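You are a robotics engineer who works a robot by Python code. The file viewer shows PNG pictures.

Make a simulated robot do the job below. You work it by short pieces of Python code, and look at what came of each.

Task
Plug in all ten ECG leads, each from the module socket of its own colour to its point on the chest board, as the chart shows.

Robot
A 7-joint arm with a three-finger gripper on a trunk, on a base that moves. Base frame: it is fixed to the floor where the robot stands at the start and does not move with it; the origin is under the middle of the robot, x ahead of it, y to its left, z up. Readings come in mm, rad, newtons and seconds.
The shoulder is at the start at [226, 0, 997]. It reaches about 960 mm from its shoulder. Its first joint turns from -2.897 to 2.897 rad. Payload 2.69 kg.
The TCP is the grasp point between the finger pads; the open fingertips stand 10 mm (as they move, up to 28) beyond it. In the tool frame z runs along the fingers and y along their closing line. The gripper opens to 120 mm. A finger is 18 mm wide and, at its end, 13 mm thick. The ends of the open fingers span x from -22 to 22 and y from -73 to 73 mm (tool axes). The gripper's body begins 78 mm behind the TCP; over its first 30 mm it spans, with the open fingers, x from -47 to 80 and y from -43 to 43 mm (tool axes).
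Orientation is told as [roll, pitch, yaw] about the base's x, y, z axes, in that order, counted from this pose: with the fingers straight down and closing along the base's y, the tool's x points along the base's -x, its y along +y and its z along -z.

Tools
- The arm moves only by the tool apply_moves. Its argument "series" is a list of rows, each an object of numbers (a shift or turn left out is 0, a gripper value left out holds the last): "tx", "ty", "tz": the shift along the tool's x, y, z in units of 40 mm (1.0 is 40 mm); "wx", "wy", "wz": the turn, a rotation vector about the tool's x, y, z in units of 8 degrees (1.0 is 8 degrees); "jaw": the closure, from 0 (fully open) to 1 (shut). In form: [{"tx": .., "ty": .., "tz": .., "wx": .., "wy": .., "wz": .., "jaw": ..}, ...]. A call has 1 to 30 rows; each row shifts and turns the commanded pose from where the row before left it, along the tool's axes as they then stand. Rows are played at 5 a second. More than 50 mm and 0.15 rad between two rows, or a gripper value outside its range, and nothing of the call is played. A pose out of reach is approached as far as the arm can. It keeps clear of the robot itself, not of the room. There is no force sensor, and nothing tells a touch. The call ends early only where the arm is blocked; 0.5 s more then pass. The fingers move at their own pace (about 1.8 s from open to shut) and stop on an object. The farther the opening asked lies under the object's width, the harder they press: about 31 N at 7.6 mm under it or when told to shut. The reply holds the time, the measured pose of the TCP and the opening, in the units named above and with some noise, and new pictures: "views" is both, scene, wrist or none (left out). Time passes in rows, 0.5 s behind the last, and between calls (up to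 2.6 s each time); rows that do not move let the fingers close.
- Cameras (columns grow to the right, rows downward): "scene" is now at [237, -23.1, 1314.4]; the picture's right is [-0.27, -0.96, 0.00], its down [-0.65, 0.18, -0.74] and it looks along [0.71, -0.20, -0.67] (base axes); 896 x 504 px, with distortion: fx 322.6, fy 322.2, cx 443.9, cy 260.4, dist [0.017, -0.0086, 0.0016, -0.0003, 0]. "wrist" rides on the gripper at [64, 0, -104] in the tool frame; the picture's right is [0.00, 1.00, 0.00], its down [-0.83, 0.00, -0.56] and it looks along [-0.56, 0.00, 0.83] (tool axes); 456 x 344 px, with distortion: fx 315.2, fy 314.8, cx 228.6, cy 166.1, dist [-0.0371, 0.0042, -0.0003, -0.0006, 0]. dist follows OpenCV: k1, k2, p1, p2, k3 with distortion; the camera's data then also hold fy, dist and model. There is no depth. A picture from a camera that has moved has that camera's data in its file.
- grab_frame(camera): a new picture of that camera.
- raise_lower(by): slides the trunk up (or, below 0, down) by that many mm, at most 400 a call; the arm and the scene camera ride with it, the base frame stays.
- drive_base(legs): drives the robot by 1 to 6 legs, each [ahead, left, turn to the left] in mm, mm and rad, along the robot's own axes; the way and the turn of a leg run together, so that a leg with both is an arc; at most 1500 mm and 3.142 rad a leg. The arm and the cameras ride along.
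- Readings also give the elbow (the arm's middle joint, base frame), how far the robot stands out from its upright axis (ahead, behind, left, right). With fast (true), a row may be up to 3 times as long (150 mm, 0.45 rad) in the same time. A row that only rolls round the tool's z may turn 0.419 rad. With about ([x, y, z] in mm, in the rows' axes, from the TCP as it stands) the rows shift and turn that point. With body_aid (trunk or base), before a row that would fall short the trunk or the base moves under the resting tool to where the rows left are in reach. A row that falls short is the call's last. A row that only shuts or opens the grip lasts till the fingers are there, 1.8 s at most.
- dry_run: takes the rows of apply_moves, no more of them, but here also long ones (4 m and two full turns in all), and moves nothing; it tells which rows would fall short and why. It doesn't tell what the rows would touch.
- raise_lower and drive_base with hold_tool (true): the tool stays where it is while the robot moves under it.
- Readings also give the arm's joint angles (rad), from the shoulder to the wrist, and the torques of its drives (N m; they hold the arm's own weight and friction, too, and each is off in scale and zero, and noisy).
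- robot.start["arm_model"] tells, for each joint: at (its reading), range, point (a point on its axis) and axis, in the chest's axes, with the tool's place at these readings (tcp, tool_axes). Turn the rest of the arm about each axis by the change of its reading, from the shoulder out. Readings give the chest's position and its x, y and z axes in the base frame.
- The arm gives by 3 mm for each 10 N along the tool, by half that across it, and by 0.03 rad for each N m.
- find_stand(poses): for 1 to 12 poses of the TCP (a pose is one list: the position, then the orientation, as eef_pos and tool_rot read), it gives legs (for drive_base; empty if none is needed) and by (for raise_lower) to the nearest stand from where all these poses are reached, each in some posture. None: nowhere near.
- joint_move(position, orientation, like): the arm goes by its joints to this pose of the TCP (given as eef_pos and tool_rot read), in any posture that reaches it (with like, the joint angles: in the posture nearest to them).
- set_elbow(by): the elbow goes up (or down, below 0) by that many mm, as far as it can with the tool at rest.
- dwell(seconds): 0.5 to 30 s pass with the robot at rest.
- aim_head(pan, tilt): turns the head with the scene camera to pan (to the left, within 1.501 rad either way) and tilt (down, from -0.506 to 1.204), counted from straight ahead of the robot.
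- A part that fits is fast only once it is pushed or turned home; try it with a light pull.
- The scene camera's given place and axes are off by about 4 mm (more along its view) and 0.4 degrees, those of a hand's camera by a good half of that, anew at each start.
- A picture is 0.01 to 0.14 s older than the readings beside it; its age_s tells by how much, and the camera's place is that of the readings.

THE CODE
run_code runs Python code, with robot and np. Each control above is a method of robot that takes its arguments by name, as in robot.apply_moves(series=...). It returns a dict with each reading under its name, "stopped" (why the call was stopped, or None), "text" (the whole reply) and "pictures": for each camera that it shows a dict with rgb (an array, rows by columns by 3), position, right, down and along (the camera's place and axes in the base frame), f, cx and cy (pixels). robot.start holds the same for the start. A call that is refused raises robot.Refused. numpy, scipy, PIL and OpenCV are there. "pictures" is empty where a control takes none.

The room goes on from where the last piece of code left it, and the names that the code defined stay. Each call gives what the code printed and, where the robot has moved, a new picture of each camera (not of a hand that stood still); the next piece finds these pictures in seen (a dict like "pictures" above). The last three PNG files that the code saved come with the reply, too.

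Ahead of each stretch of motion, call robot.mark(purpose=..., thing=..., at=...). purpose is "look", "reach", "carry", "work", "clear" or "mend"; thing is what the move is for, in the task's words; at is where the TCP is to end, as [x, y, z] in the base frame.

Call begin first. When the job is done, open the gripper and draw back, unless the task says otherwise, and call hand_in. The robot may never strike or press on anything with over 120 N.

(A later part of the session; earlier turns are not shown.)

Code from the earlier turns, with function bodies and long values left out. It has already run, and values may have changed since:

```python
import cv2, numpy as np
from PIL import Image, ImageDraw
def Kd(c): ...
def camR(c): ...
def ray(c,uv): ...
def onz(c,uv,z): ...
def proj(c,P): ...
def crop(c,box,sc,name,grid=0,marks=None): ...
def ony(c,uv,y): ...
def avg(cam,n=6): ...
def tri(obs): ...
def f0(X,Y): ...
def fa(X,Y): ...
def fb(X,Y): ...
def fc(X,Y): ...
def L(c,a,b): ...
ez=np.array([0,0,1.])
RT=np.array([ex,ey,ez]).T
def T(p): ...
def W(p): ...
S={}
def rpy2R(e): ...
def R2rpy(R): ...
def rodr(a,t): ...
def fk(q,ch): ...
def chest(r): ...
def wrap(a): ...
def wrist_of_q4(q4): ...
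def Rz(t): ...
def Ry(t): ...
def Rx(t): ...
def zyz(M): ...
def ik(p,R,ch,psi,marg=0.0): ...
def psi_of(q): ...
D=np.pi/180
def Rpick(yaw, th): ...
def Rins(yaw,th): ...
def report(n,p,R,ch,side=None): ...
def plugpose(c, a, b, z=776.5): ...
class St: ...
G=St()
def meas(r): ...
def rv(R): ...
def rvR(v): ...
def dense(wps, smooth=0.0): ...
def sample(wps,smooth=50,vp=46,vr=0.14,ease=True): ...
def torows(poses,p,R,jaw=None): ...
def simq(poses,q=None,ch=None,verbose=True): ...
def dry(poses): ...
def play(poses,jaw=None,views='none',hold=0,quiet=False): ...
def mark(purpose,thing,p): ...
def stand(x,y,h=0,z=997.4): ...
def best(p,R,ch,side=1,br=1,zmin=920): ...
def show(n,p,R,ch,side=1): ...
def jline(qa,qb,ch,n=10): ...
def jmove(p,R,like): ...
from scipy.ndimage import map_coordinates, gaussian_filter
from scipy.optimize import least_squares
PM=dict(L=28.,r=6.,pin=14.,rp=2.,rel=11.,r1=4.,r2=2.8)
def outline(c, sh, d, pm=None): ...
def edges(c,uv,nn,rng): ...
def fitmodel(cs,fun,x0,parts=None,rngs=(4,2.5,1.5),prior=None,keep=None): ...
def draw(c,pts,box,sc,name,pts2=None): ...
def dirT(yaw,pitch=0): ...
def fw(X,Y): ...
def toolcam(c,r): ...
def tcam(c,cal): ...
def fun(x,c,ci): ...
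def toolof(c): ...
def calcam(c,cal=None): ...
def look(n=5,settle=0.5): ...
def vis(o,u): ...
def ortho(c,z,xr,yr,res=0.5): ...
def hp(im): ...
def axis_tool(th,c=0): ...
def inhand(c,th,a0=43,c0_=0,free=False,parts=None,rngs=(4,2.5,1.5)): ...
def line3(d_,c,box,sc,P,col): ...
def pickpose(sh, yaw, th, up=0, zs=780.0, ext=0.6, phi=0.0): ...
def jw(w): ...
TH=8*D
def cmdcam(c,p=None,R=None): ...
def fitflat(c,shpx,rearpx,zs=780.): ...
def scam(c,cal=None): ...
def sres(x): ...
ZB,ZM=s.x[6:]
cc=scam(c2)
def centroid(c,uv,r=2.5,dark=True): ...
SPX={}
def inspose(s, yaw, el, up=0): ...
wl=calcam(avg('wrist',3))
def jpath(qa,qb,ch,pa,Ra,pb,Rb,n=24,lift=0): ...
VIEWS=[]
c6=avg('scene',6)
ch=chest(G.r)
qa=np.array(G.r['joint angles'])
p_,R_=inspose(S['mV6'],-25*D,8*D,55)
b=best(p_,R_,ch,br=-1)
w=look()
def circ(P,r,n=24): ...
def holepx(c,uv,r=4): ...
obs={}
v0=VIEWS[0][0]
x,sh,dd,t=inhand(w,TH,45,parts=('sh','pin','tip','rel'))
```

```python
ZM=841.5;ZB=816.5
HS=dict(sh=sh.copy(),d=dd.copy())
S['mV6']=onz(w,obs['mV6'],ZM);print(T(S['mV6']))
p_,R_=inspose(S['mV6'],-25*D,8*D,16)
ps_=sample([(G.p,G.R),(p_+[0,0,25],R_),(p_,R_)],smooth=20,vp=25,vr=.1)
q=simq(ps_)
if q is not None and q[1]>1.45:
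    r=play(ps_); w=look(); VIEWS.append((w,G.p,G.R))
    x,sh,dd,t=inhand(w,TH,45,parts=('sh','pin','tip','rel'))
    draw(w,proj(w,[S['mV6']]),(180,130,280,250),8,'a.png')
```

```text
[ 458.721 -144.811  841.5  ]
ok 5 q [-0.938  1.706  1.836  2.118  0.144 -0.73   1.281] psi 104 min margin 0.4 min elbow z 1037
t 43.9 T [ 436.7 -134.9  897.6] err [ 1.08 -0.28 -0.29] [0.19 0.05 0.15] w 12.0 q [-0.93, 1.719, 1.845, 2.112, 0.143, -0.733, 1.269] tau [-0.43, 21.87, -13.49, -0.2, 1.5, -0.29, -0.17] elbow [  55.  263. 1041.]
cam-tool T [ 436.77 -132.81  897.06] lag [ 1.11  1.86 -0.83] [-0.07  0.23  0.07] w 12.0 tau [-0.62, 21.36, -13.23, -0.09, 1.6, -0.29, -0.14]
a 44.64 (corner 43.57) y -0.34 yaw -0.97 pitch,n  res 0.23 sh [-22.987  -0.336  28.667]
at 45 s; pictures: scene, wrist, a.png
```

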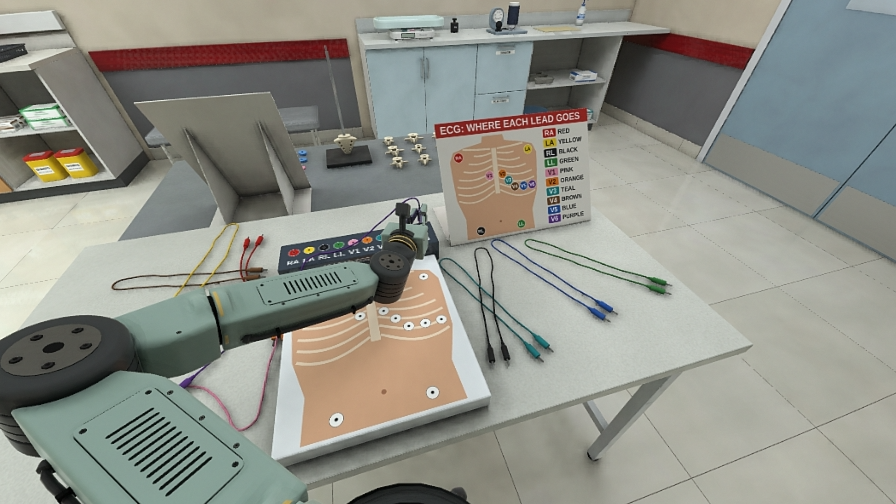

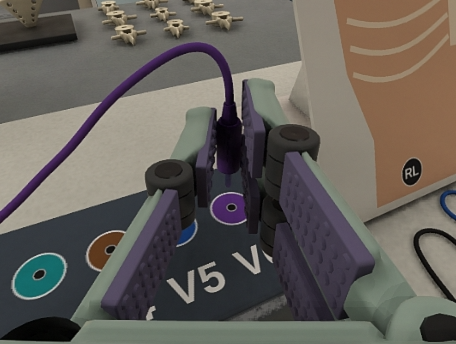

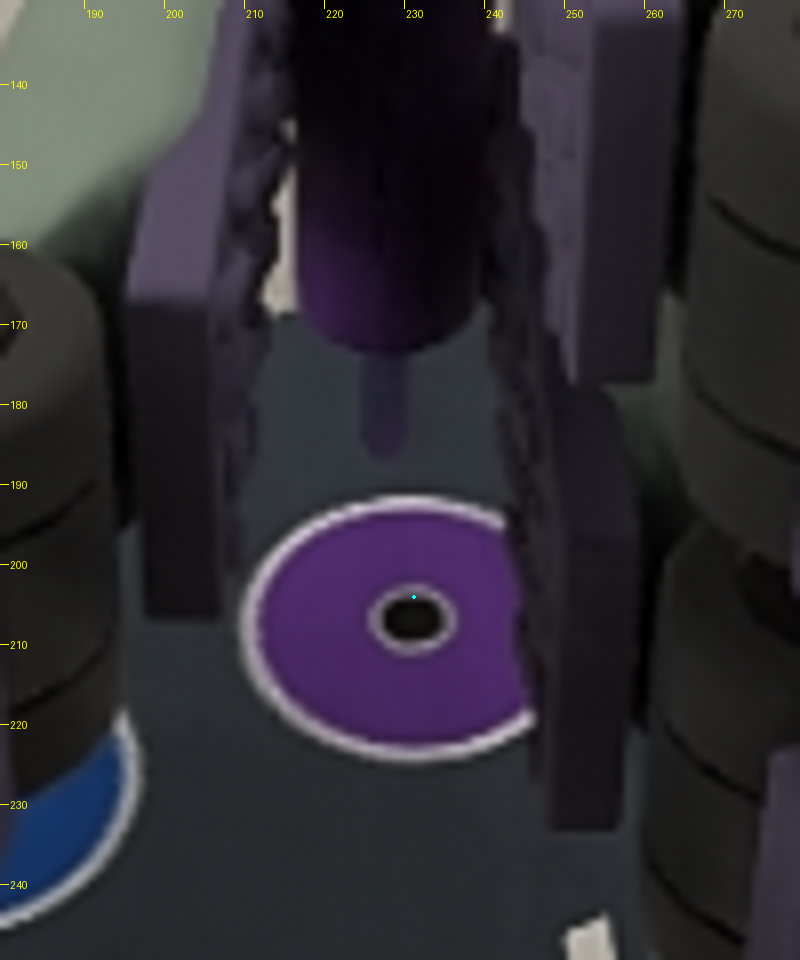

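```python
h6=holepx(w,(230.7,206.6),4.2); h3=holepx(w,(39,274),5); print(h6,h3)
for c in (w,cmdcam(w)):
    a=onz(c,h6,ZM);b=onz(c,h3,ZM);k=99/np.linalg.norm(a-b);o=c['position'];A=o+(a-o)*k;B=o+(b-o)*k
    p,R=c['tool'];tip=p+R@(HS['sh']+PM['pin']*HS['d'])
    print(T(A),T(B),'hole-tip',(A-tip)@RT, 'in tool',R.T@(A-p))
v1=VIEWS[1][0]
a=onz(v1,obs['mV6'],ZM);b=onz(v1,obs['mV4'],ZM);k=66/np.linalg.norm(a-b);o=v1['position'];print(T(o+(a-o)*k),T(o+(b-o)*k))
print(T(tri([(v1,obs['mV6']),(w,h6)])[0]),T(tri([(cmdcam(v1,*VIEWS[1][1:]),obs['mV6']),(cmdcam(w),h6)])[0]))
print(proj(t,HS['sh']+PM['pin']*HS['d']),HS)
```

```text
[231.019 206.975] [ 38.896 274.058]
[ 456.589 -143.677  841.868] [456.737 -44.677 841.868] hole-tip [ -3.1    -0.704 -14.729] in tool [-51.429   1.351  30.171]
[ 455.632 -145.471  842.818] [455.994 -46.471 842.818] hole-tip [ -3.089  -0.66  -14.682] in tool [-51.377   1.35   30.112]
[ 458.474 -144.576  841.99 ] [458.368 -78.576 841.99 ]
[ 460.138 -145.824  837.909] [ 459.628 -147.267  837.512]
[227.56  185.235] {'sh': array([-23.022,  -0.331,  28.672]), 'd': array([-0.99 , -0.016,  0.139])}
at 45 s; pictures: none, as the robot has not moved
```

```python
RP=6.0; TIPZ=27.3
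def axis_tool(th,c=0):
    d=np.array([-np.cos(th),0,np.sin(th)]); n=np.array([-np.sin(th),0,-np.cos(th)])
    return np.array([22,0,TIPZ])+(RP-c)*n,d,n
x,sh,dd,t=inhand(calcam(wl),TH,44,parts=('sh','pin','tip','rel'))
x,sh,dd,t=inhand(VIEWS[1][0],TH,44,parts=('sh','pin','tip','rel'))
HS=dict(sh=sh.copy(),d=dd.copy()); tipT=sh+PM['pin']*dd; print(tipT)
dl=G.R@(np.array([-51.4,1.35,30.15])-tipT);print(dl@RT)
r=play(sample([(G.p,G.R),(G.p+dl+[0,0,3],G.R)],vp=6),quiet=True); w=look()
h6=holepx(w,(227.6,189),3.5); h3=holepx(w,(30,255),6); print(h6,h3)
crop(w,(200,160,260,215),12,'a.png',grid=10)
```

```text
a 43.93 (corner 43.57) y -0.22 yaw -0.56 pitch,n  res 0.15 sh [-22.338  -0.219  27.472]
a 43.70 (corner 43.57) y -0.32 yaw -0.94 pitch,n  res 0.25 sh [-22.108  -0.324  27.44 ]
[-35.574  -0.547  29.333]
[ -2.064  -1.131 -15.786]
cam-tool T [ 434.94 -134.54  884.68] lag [ 1.35  1.25 -0.42] [-0.04  0.26  0.15] w 12.0 tau [0.29, 21.53, -13.43, 0.05, 1.65, -0.29, -0.12]
[226.877 189.399] [ 23.982 255.97 ]
at 47 s; pictures: scene, wrist, a.png
```

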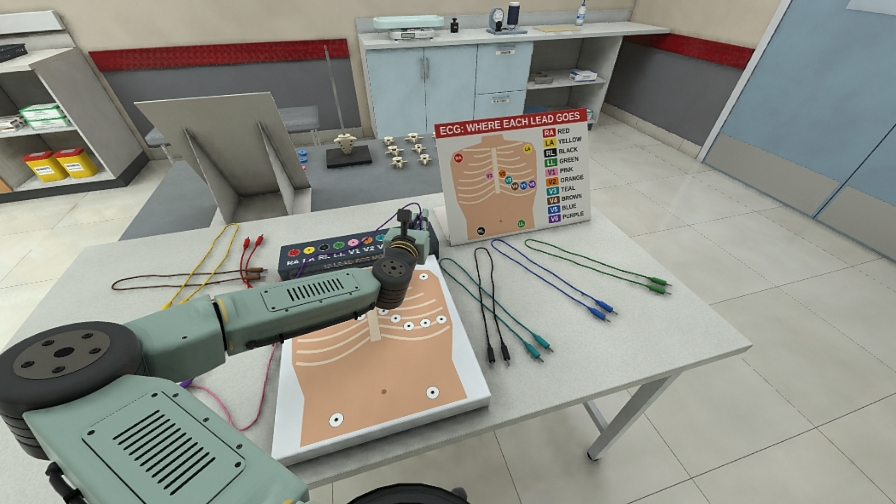

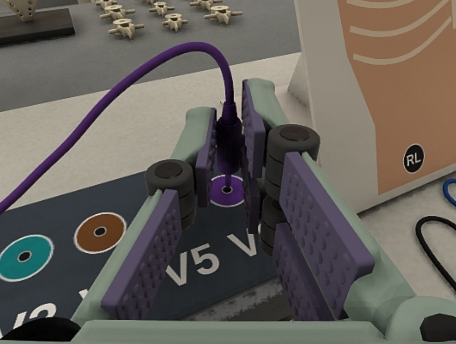

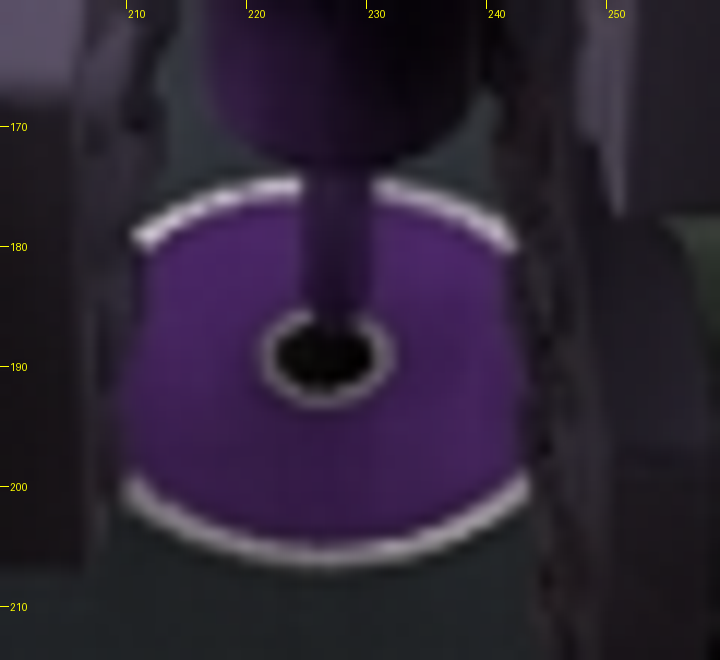

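```python
def ringfit(c,P0,r0,angs,mode='ridge',freer=False,rng=2.5):
    # ring of radius r0 about P0 in its horizontal plane; angs: degrees from the view's ground direction
    P=np.array(P0,float); f=P-c['position']; f[2]=0; f/=np.linalg.norm(f); l=np.cross(ez,f); r=r0
    m=np.array([np.cos(a*D)*f+np.sin(a*D)*l for a in angs]); im=c['rgb'].astype(float)
    for it in range(3):
        uv=proj(c,P+r*m); nn=proj(c,P+(r+.3)*m)-uv; nn/=np.linalg.norm(nn,axis=1)[:,None]
        if mode=='ridge':
            ts=np.arange(-rng,rng+.01,.2);pts=uv[:,None]+ts[None,:,None]*nn[:,None]
            pr=map_coordinates(im.min(-1),[pts[...,1],pts[...,0]],order=1,mode='nearest')
            wt=np.clip(pr-(pr.max(1,keepdims=True)*.6+pr.min(1,keepdims=True)*.4),0,None);off=(wt@ts)/(wt.sum(1)+1e-9);st=pr.max(1)-pr.min(1)
        else: off,st=edges(c,uv,nn,rng)
        e=uv+off[:,None]*nn; ok=st>.35*np.median(st)
        def res(x): return ((proj(c,P+np.r_[x[:2],0]+(r+(x[2] if freer else 0))*m)-e)*nn).sum(1)[ok]
        s=least_squares(res,np.zeros(3 if freer else 2),loss='soft_l1',f_scale=.15);P=P+np.r_[s.x[:2],0];r=r+(s.x[2] if freer else 0)
    return P,r,float(np.median(np.abs(s.fun)))
def pitchdepth(c,A,B,dist):
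    k=dist/np.linalg.norm(A-B);o=c['position'];return o+(A-o)*k,k
AL=list(range(0,360,10)); FB=[a for a in range(-40,41,5) if abs(a)>=15]+list(range(140,221,5))
P6,r6,e6=ringfit(w,onz(w,(226.2,188.8),ZM),10.5,FB,freer=True);P3,r3,e3=ringfit(w,onz(w,(24,256),ZM),10.5,AL,freer=True);P4,r4,e4=ringfit(w,onz(w,(99.5,231),ZM),10.5,list(range(-60,200,10)),freer=True)
print(proj(w,P6),r6,e6,r3,e3,r4,e4,np.linalg.norm(P6-P3),np.linalg.norm(P6-P4))
A,k=pitchdepth(w,P6,P3,99);p,R=w['tool'];hT=R.T@(A-p);print(T(A),k,hT,tipT,'hole-tip',(G.R@(hT-tipT))@RT)
dl=G.R@(hT-tipT)
mark('work','purple lead (V6) into module socket V6',G.p+dl-[0,0,13.6])
tau0=np.array(G.r['joint torques'])
r=play([(G.p+dl*[1,1,0]+[0,0,-1],G.R),(G.p+dl+[0,0,-1],G.R),(G.p+dl+[0,0,-4],G.R)],quiet=True); w=look()
P6,r6,e6=ringfit(w,onz(w,proj(w,A),ZM),r6,list(range(130,231,5)));P3,r3,e3=ringfit(w,onz(w,proj(w,P3),ZM),r3,list(range(-180,20,10)),freer=True)
A2,k=pitchdepth(w,P6,P3,99);p,R=w['tool'];hT=R.T@(A2-p);print('hole-tip',(G.R@(hT-tipT))@RT,k)
crop(w,(200,150,260,210),12,'a.png',grid=10)
```

```text
[226.579 189.524] 11.496585544284509 0.06090310599879922 11.500200048503212 0.08247520120863461 11.496025469633278 0.042109988683012245 99.03932918378014 65.92066493524189
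[ 457.502 -143.919  841.549] 0.9996028932737705 [-39.198  -1.084  30.328] [-35.574  -0.547  29.333] hole-tip [ 0.663  0.283 -3.728]
cam-tool T [ 433.   -134.04  878.65] lag [-1.25  1.47  1.28] [-0.04  0.15  0.16] w 12.0 tau [0.58, 20.37, -11.67, 0.27, 1.16, -0.14, -0.09]
hole-tip [ 0.887 -0.128  2.245] 0.9997338138606283
at 48 s; pictures: scene, wrist, a.png
```

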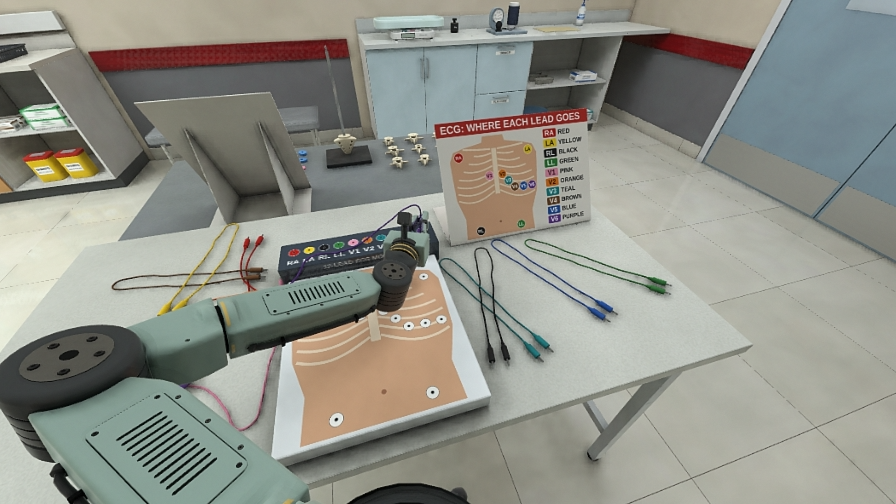

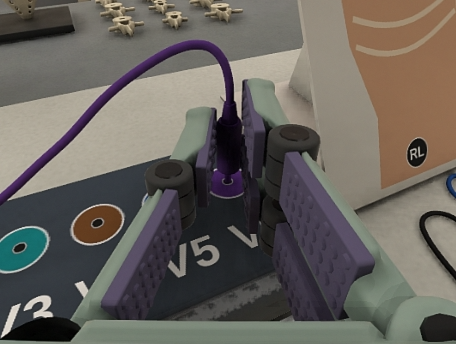

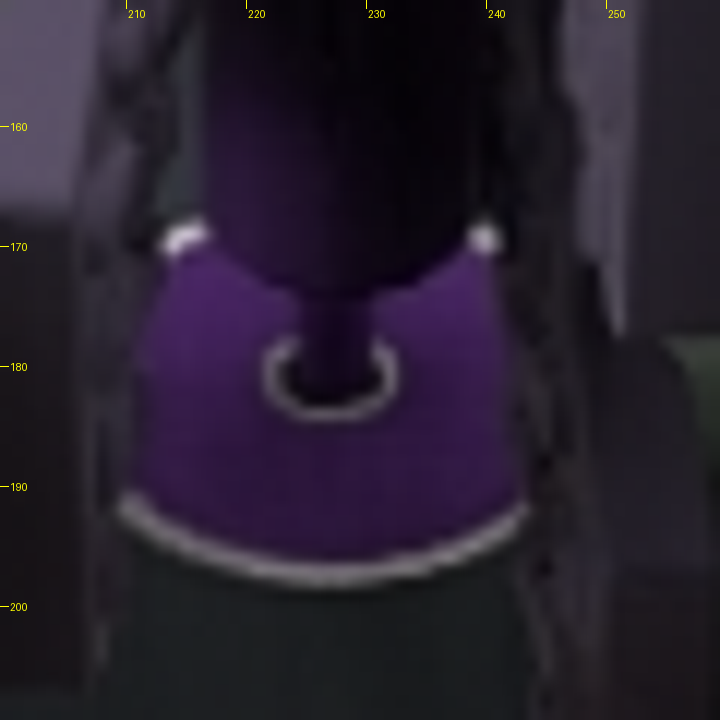

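```python
def force(r,tau0):
    p,R,pts,axs=fk(r['joint angles'],chest(r)); tip=p+R@np.array([-25,0,28.])
    J=np.array([np.cross(a,(tip-o)/1000) for a,o in zip(axs,pts)])
    wt=1/np.array([.5,.7,.5,.4,.15,.12,.1])
    return np.linalg.lstsq(J*wt[:,None],-(np.array(r['joint torques'])-tau0)*wt,rcond=None)[0]@RT
def depth6(w):
    global P3,P4
    P4,r4,e4=ringfit(w,P4,11.5,list(range(-60,200,10)),rng=4);P3,r3,e3=ringfit(w,P3,11.5,list(range(-180,20,10)),rng=4)
    P6,r6,e6=ringfit(w,P4+2*(P4-P3),11.5,list(range(135,226,5)),rng=3)
    A2,k=pitchdepth(w,P6,P3,99);p,R=w['tool'];hT=R.T@(A2-p);print('hole-tip',(G.R@(hT-tipT))@RT,round(k,4),'F',force(G.r,tau0))
print(force(G.r,tau0))
r=play(sample([(G.p,G.R),(G.p+[0,0,-7],G.R)],vp=3,ease=False),quiet=True); w=look(); depth6(w)
crop(w,(200,150,260,210),10,'a.png',grid=10)
```

```text
[-0.005 -0.006  2.896]
cam-tool T [ 433.12 -134.5   873.45] lag [-1.14  1.01  3.08] [-0.11 -0.28  0.24] w 12.0 tau [0.85, 18.34, -8.19, 0.71, -0.08, 0.31, -0.18]
hole-tip [ 0.813 -0.162  7.298] 0.9993 F [ 0.657 -0.177  9.194]
at 50 s; pictures: scene, wrist, a.png
```

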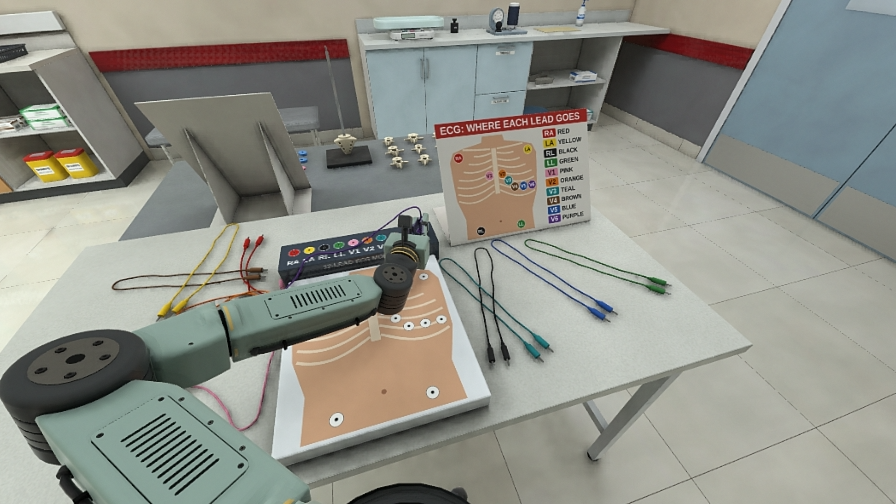

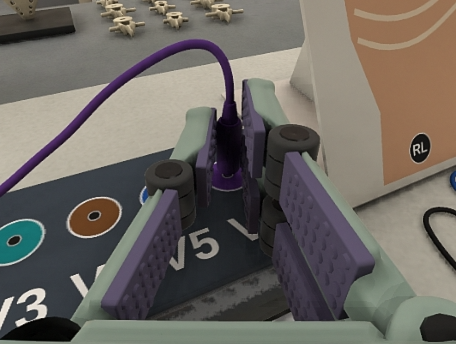

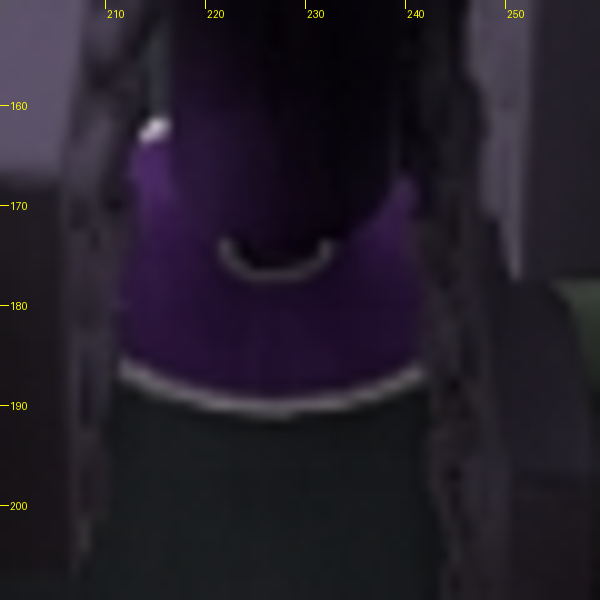

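```python
r=play(sample([(G.p,G.R),(G.p+[0,0,-4.5],G.R)],vp=2.5,ease=False),quiet=True); w=look(); depth6(w)
r=play(sample([(G.p,G.R),(G.p+[0,0,-3.5],G.R)],vp=2.5,ease=False),quiet=True); w=look(); depth6(w)
g=((w['rgb']/255.)**0.55*255).astype(np.uint8)
crop(g,(195,90,265,210),7,'a.png',grid=10)
```

```text
cam-tool T [ 433.21 -133.77  869.92] lag [-1.04  1.74  4.04] [-0.27 -0.39  0.13] w 12.0 tau [0.59, 18.45, -8.09, 0.28, -0.14, 0.17, -0.12]
hole-tip [ 0.797 -0.326 11.57 ] 0.9917 F [ 0.11  -0.56   9.412]
cam-tool T [ 433.44 -133.93  869.  ] lag [-0.81  1.58  6.62] [-0.23 -0.66  0.27] w 12.0 tau [0.91, 16.34, -5.76, 0.71, -0.92, 0.5, -0.14]
hole-tip [ 0.779 -0.302 11.81 ] 0.9971 F [ 0.766 -0.565 13.554]
at 52 s; pictures: scene, wrist, a.png
```

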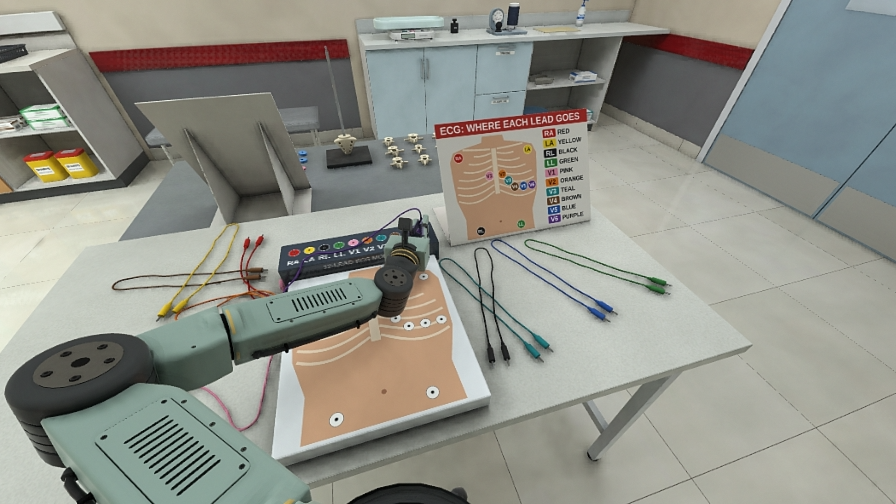

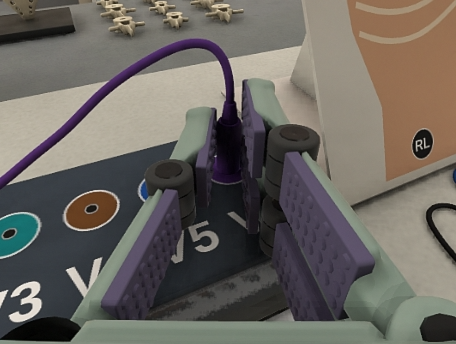

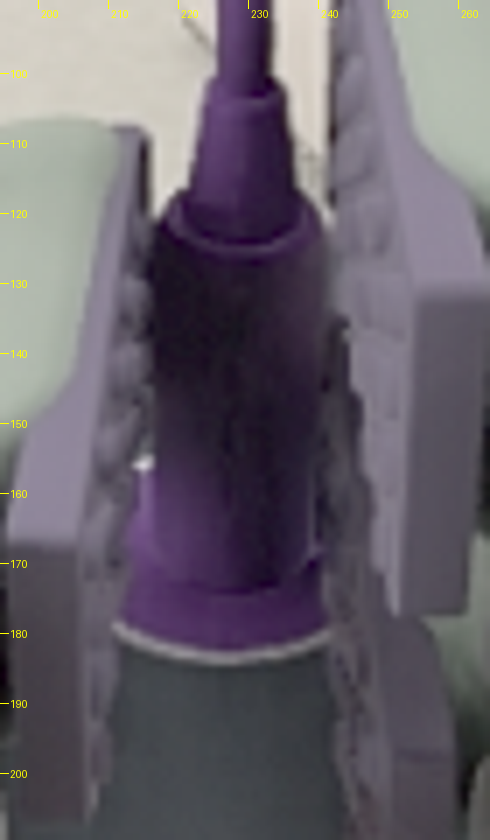

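```python
wA=w
r=play(sample([(G.p,G.R),(G.p+[0,0,6.0],G.R)],vp=3,ease=False),quiet=True); w=look(); depth6(w); wB=w
r=play(sample([(G.p,G.R),(G.p+[0,0,2.0],G.R)],vp=3,ease=False),quiet=True); w=look(); depth6(w); wC=w
def gam(c,g=.55): return ((c['rgb']/255.)**g*255).astype(np.uint8)
def strip(cs,box,sc,name):
    ims=[np.array(crop(gam(c),box,sc,None,grid=10)) for c in cs]; Image.fromarray(np.hstack(ims)).save(name)
strip([VIEWS[2][0],wA,wB,wC],(205,90,255,200),7,'a.png')
```

```text
cam-tool T [ 434.88 -133.93  868.97] lag [0.62 1.58 0.6 ] [-0.16  0.06  0.24] w 12.0 tau [0.21, 19.9, -11.41, 0.44, 0.97, -0.07, -0.05]
hole-tip [ 0.739 -0.313 11.879] 0.9996 F [ 1.12  -0.61   3.421]
cam-tool T [ 433.64 -134.56  870.44] lag [-0.61  0.95  0.07] [-0.04  0.16  0.23] w 12.0 tau [1.38, 21.39, -13.23, 1.01, 1.56, 0.0, -0.1]
hole-tip [ 0.91  -0.337 11.566] 0.9894 F [1.036 0.909 0.35 ]
at 55 s; pictures: scene, wrist, a.png
```

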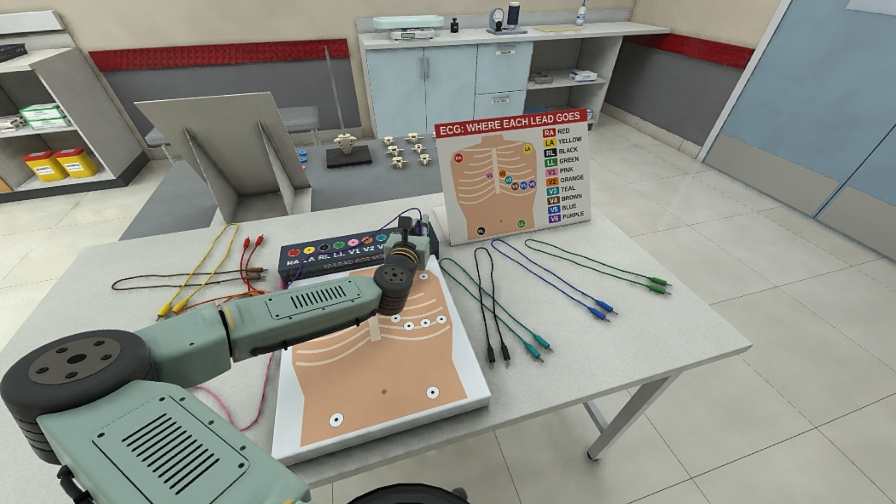

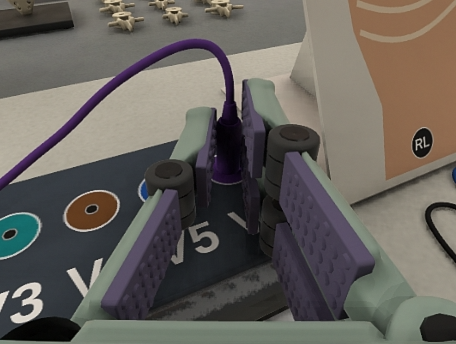

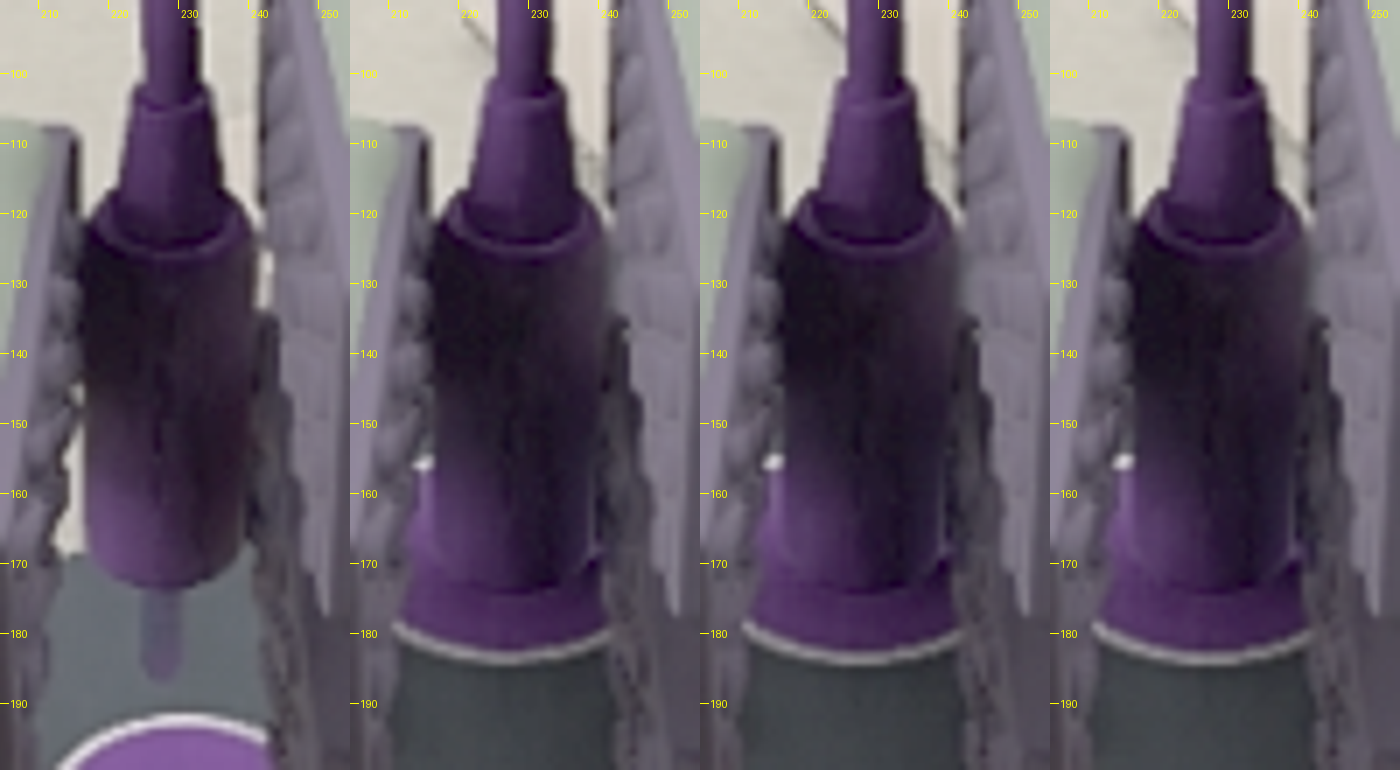

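```python
r=play([(G.p+[0,0,2.6],G.R)],quiet=True); w=look(); depth6(w); wA=w
r=play([(G.p,G.R)],jaw=jw(16.5),quiet=True); w=look(); depth6(w); wB=w
r=play([(G.p,G.R)],jaw=1.0,quiet=True); w=look(); depth6(w); wC=w
r=play(sample([(G.p,G.R),(G.p+[0,0,-10],G.R)],vp=3,ease=False),quiet=True); w=look(); depth6(w); wD=w
strip([wA,wB,wC,wD],(205,90,255,200),7,'a.png')
```

```text
cam-tool T [ 432.76 -134.6   869.87] lag [-1.5   0.92 -3.1 ] [0.22 0.62 0.12] w 12.0 tau [1.66, 23.1, -17.49, 1.16, 3.09, -0.16, -0.19]
hole-tip [ 0.798 -0.294 11.718] 0.9954 F [ 1.077  2.243 -7.148]
cam-tool T [ 433.12 -134.32  872.69] lag [-1.14  1.19 -0.28] [-0.46  0.26 -0.17] w 16.7 tau [0.34, 21.22, -12.92, 0.18, 1.56, -0.36, -0.08]
hole-tip [0.997 0.809 8.527] 0.9966 F [ 0.428 -0.443  0.454]
cam-tool T [ 433.16 -135.13  873.01] lag [-1.09  0.39  0.04] [-0.51  0.13  0.34] w 12.0 tau [1.08, 20.69, -12.53, 1.13, 1.56, -0.13, -0.1]
hole-tip [0.831 0.32  8.262] 0.9955 F [ 2.011 -0.043  0.599]
cam-tool T [ 433.35 -134.43  872.  ] lag [-0.9   1.08  9.03] [-0.66 -1.26 -0.01] w 12.0 tau [0.96, 14.84, -1.55, 1.33, -2.17, 0.89, -0.08]
hole-tip [0.397 0.07  8.744] 0.9949 F [ 3.018 -1.839 19.887]
at 60 s; pictures: scene, wrist, a.png
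```

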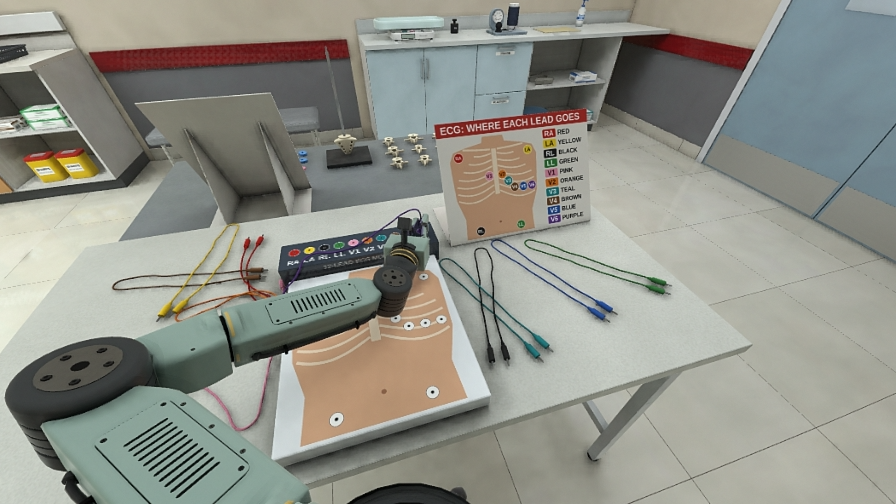

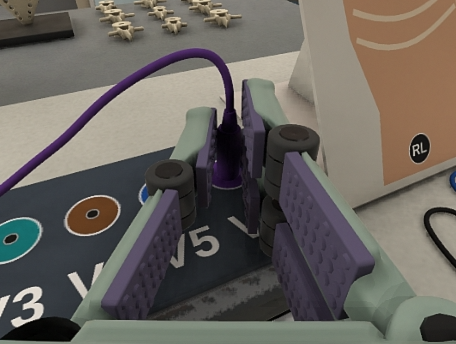

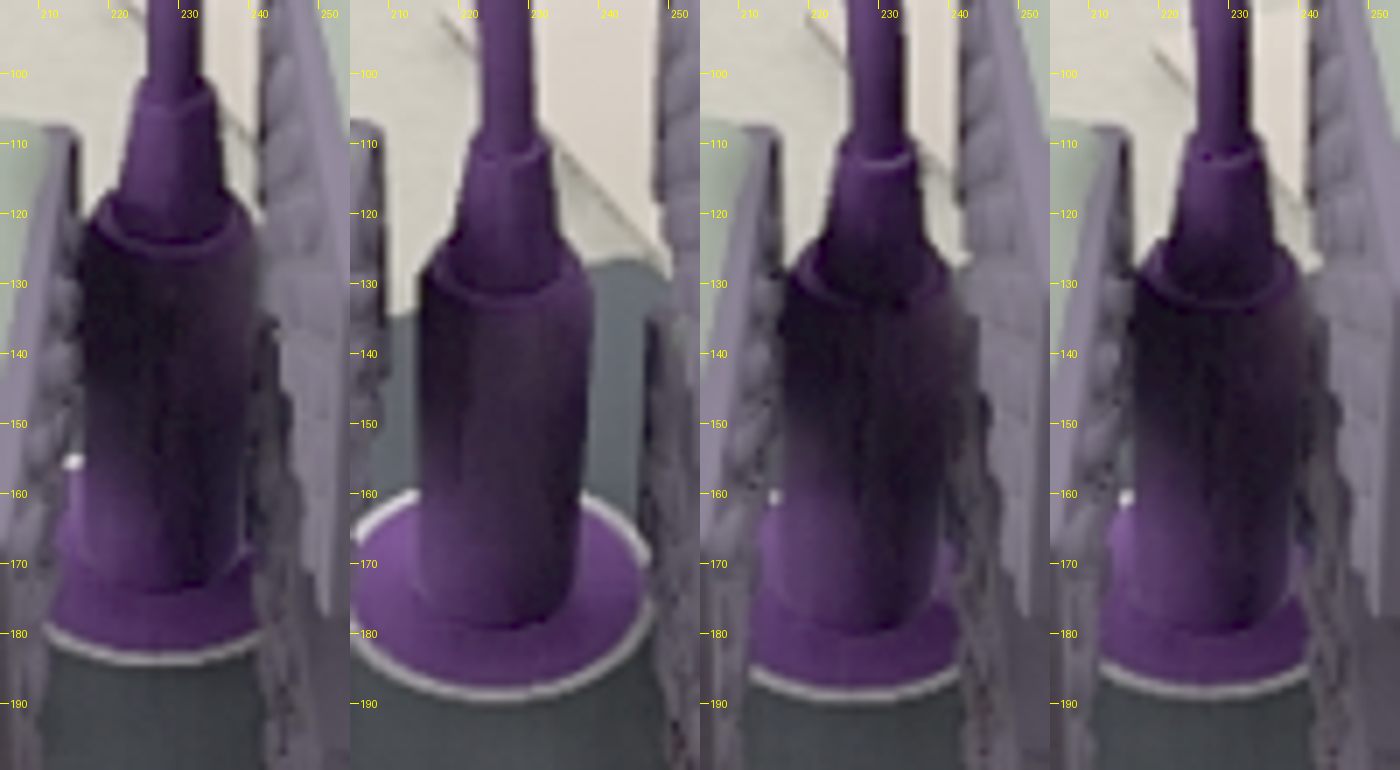

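```python
RP=5.8; TIPZ=27.8
print('plug2',T(onz(scam(c6),(172,399),786)),T(onz(scam(c6),(190,384),786)))
mark('clear','purple lead (V6), module end',G.p-45*G.R[:,2]+[0,0,70])
r=play([(G.p+[0,0,5],G.R),(G.p+[0,0,9],G.R)],quiet=True)
r=play([(G.p,G.R)],jaw=jw(21),quiet=True)
p1=G.p-22*G.R[:,2]+[0,0,4]; p2=G.p-50*G.R[:,2]+[0,0,75]
ps_=sample([(G.p,G.R),(p1,G.R),(p2,G.R)],smooth=20,vp=30);simq(ps_)
r=play(ps_)
r=robot.aim_head(pan=0.12,tilt=0.85);G.r=r
c7=avg('scene',6);w=calcam(avg('wrist',3))
```

```text
plug2 [189.99  346.035 786.   ] [210.95  324.692 786.   ]
ok 5 q [-1.079  1.844  1.733  2.287  0.017 -0.735  1.279] psi 108 min margin 0.28 min elbow z 1018
t 62.4 T [ 388.3 -114.9  953.9] err [-1.11 -0.32 -0.03] [-0.09 -0.08 -0.12] w 20.6 q [-1.077, 1.857, 1.737, 2.292, 0.024, -0.74, 1.26] tau [0.17, 17.46, -12.04, -0.99, 1.68, -0.42, -0.15] elbow [  13.  289. 1092.]
at 64 s; pictures: scene, wrist
```

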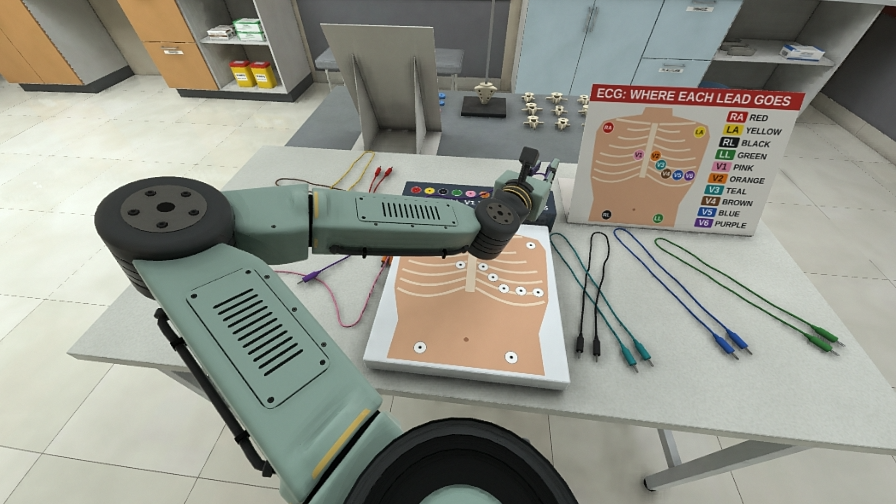

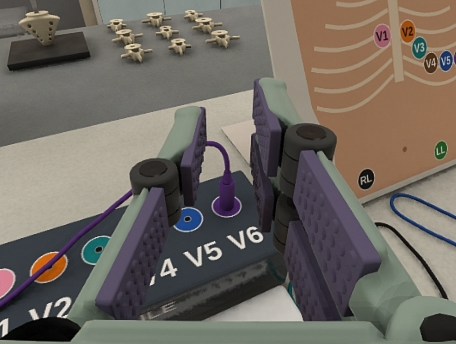

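```python
crop(c7,(265,240,405,335),9,'a.png',grid=10)
cc=scam(c7)
for p in [(303,280),(310,277),(318,272),(298,284)]: print(T(onz(cc,p,786)))
```

```text
[198.366 346.929 786.   ]
[207.545 335.734 786.   ]
[222.327 324.312 786.   ]
[187.326 352.833 786.   ]
at 64 s; pictures: a.png
```

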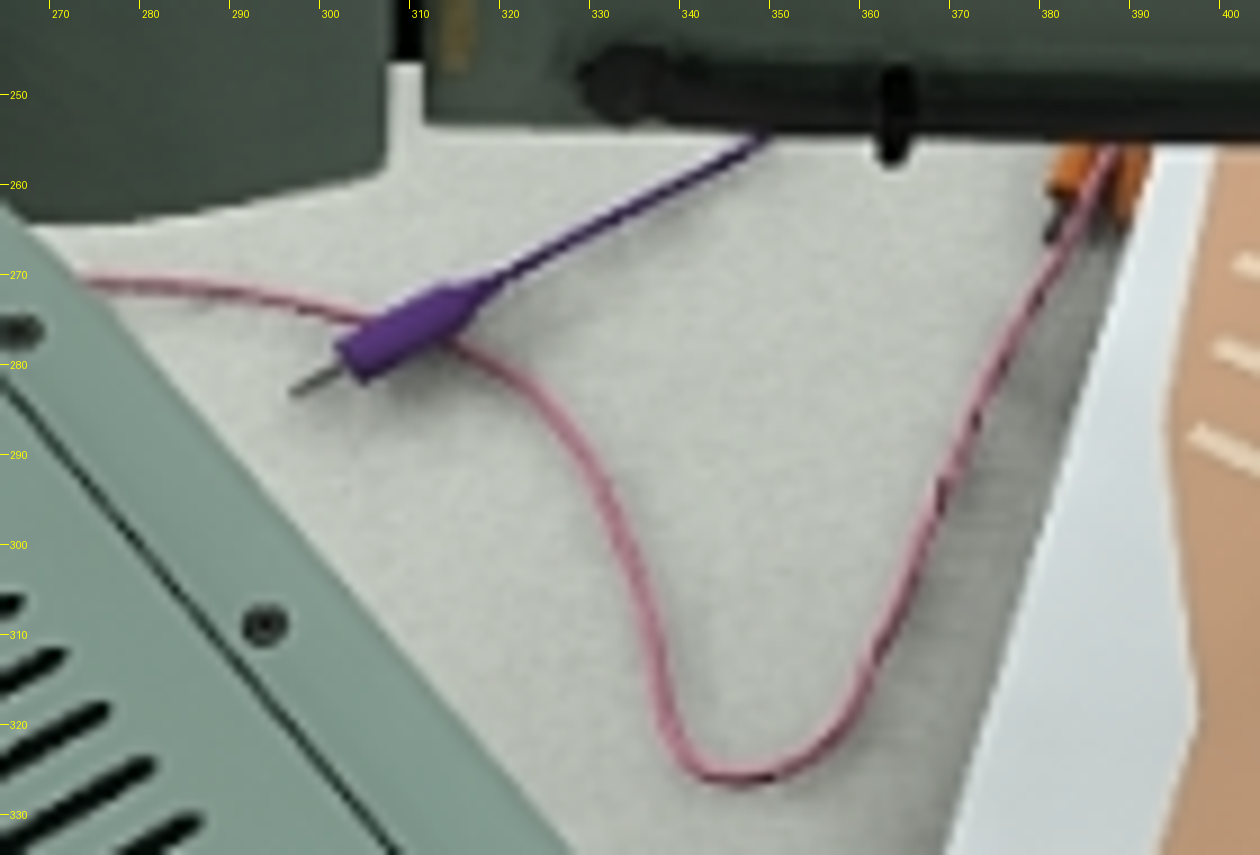

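```python
def pickpose(sh,yaw,th,up=0,zs=780.,ext=0.8,phi=0.):
    R=Rpick(yaw,th); d=dirT(yaw)
    corner=W([sh[0],sh[1],zs])-d*(44*np.cos(th)+ext)
    return corner-R@np.array([22,0,TIPZ])+[0,0,up],R
def f9(X,Y): return (265+X/9-.5,240+Y/9-.5)
a=T(onz(cc,f9(350,362),789));b_=T(onz(cc,f9(460,303),789));yaw=np.arctan2(*(a-b_)[1::-1]);print(a,yaw/D)
TH=10*D
pp,Rp=pickpose(a,yaw,TH,up=75); ch=chest(G.r); show('p',pp,Rp,ch); b=best(pp,Rp,ch)
jline(np.array(G.r['joint angles']),b[2],ch,5)
mark('reach','purple lead (V6), second plug',pp-[0,0,73])
r=jmove(pp,Rp,b[2]); w=look(); c8=avg('scene',5); wa=w
crop(w,(128,0,328,150),5,'a.png',grid=10); crop(c8,(230,150,470,330),5,'b.png',grid=20)
```

```text
[197.005 344.498 789.   ] 136.86007423195258
p           psi 105 [-1.47  1.92  1.58  1.66  1.32  1.68  0.57] m 0.25 ez 1119 | psi 105 [-1.47  1.92  1.58  1.66 -1.82 -1.68 -2.57] m 0.25 ez 1119 |
0.0 [ 414. -127.  951.] [ 0.9  -0.42 -0.14] [ 0.12 -0.06  0.99] wrist [177. -17. 987.]
0.2 [ 408. -142.  967.] [ 0.73 -0.66 -0.15] [ 0.07 -0.15  0.99] wrist [ 215.   33. 1007.]
0.4 [ 387. -105.  933.] [ 0.55 -0.75 -0.37] [ 0.1  -0.38  0.92] wrist [ 242.   92. 1031.]
0.6 [358.  -2. 874.] [ 0.38 -0.61 -0.7 ] [ 0.24 -0.66  0.71] wrist [ 258.  157. 1058.]
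0.8 [308. 158. 837.] [ 0.18 -0.26 -0.95] [ 0.48 -0.82  0.32] wrist [ 259.  227. 1087.]
1.0 [213. 329. 859.] [-0.13  0.12 -0.98] [ 0.72 -0.67 -0.17] wrist [ 247.  298. 1118.]
t 67.4 T [216.6 326.3 886.4] err [-0.31  0.44  0.2 ] [-0.14 -0.07  0.03] w 20.6 q [-1.473, 1.918, 1.576, 1.663, 1.318, 1.681, 0.569] stopped None
cam-tool T [216.75 327.3  885.97] lag [-0.17  1.47 -0.23] [ 0.24 -0.16  0.42] w 20.6 tau [0.0, 24.7, -11.5, -2.28, 0.23, 0.18, -0.04]
at 68 s; pictures: scene, wrist, a.png, b.png
```

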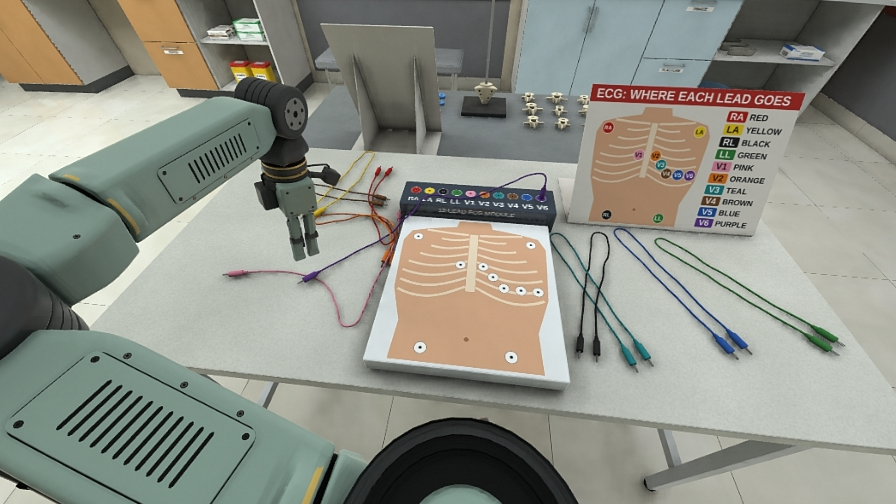

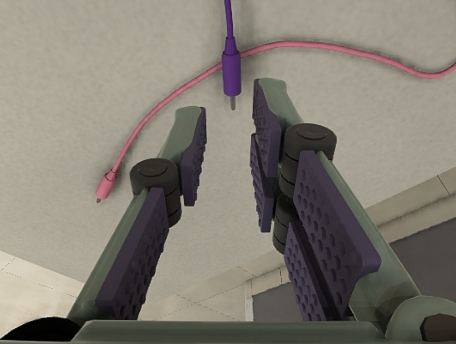

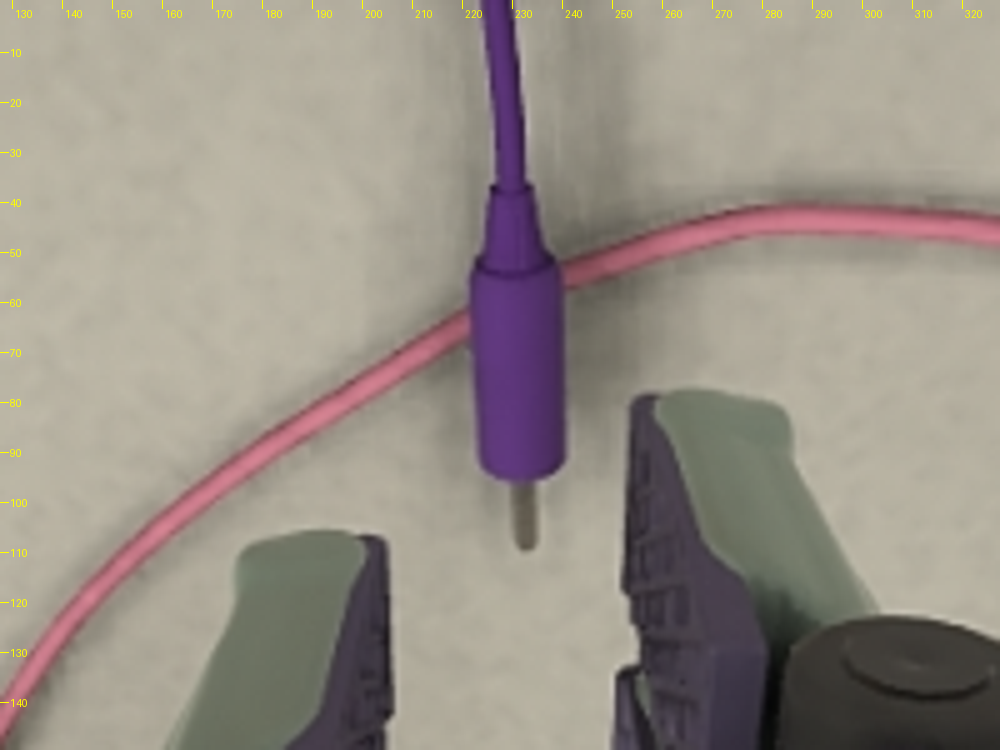

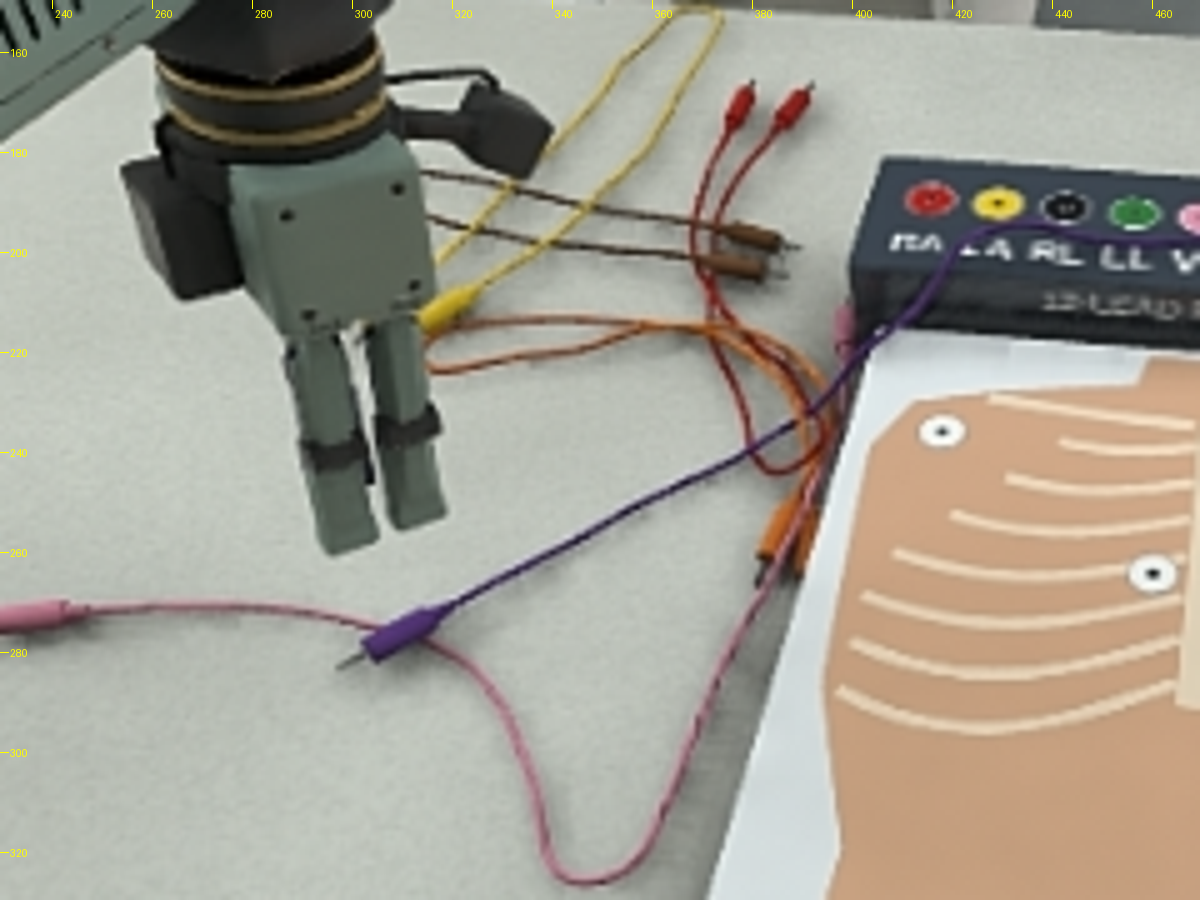

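```python
PM.update(r=5.75,L=26.7,pin=13.7,rp=1.75)
cc=scam(c8); cw=cmdcam(wa)
a=T(onz(cw,(231.5,92),786))
def fun(x,c,ci):
    off=np.array([x[5],x[6],0]) if ci==1 else 0
    return outline(c,W(x[:3]+off),dirT(x[3],x[4]))
x,e,dat=fitmodel([cw,cc],fun,[a[0],a[1],786,137*D,-8*D,0,0],rngs=(3,2,1.5,1.5),prior=lambda x:np.array([x[5]/3,x[6]/3,(x[2]-786)/3]));print(x,x[3:5]/D,e)
i1=draw(cw,proj(cw,[o[1] for o in fun(x,cw,0)]),(205,30,255,115),9,None);i2=draw(cc,proj(cc,[o[1] for o in fun(x,cc,1)]),(290,262,330,296),22.5,None)
Image.fromarray(np.hstack([np.array(i1),np.array(i2)])).save('a.png')
print([T(onz(cw,p,782)) for p in [(200,74),(222,63),(241,54),(260,47)]])
```

```text
[195.617 342.625 790.718   2.434   0.042  -0.582   1.097] [139.432   2.393] 0.1863184965632012
[array([216.301, 352.623, 782.   ]), array([211.854, 336.464, 782.   ]), array([207.957, 323.349, 782.   ]), array([203.228, 311.543, 782.   ])]
at 68 s; pictures: a.png
```

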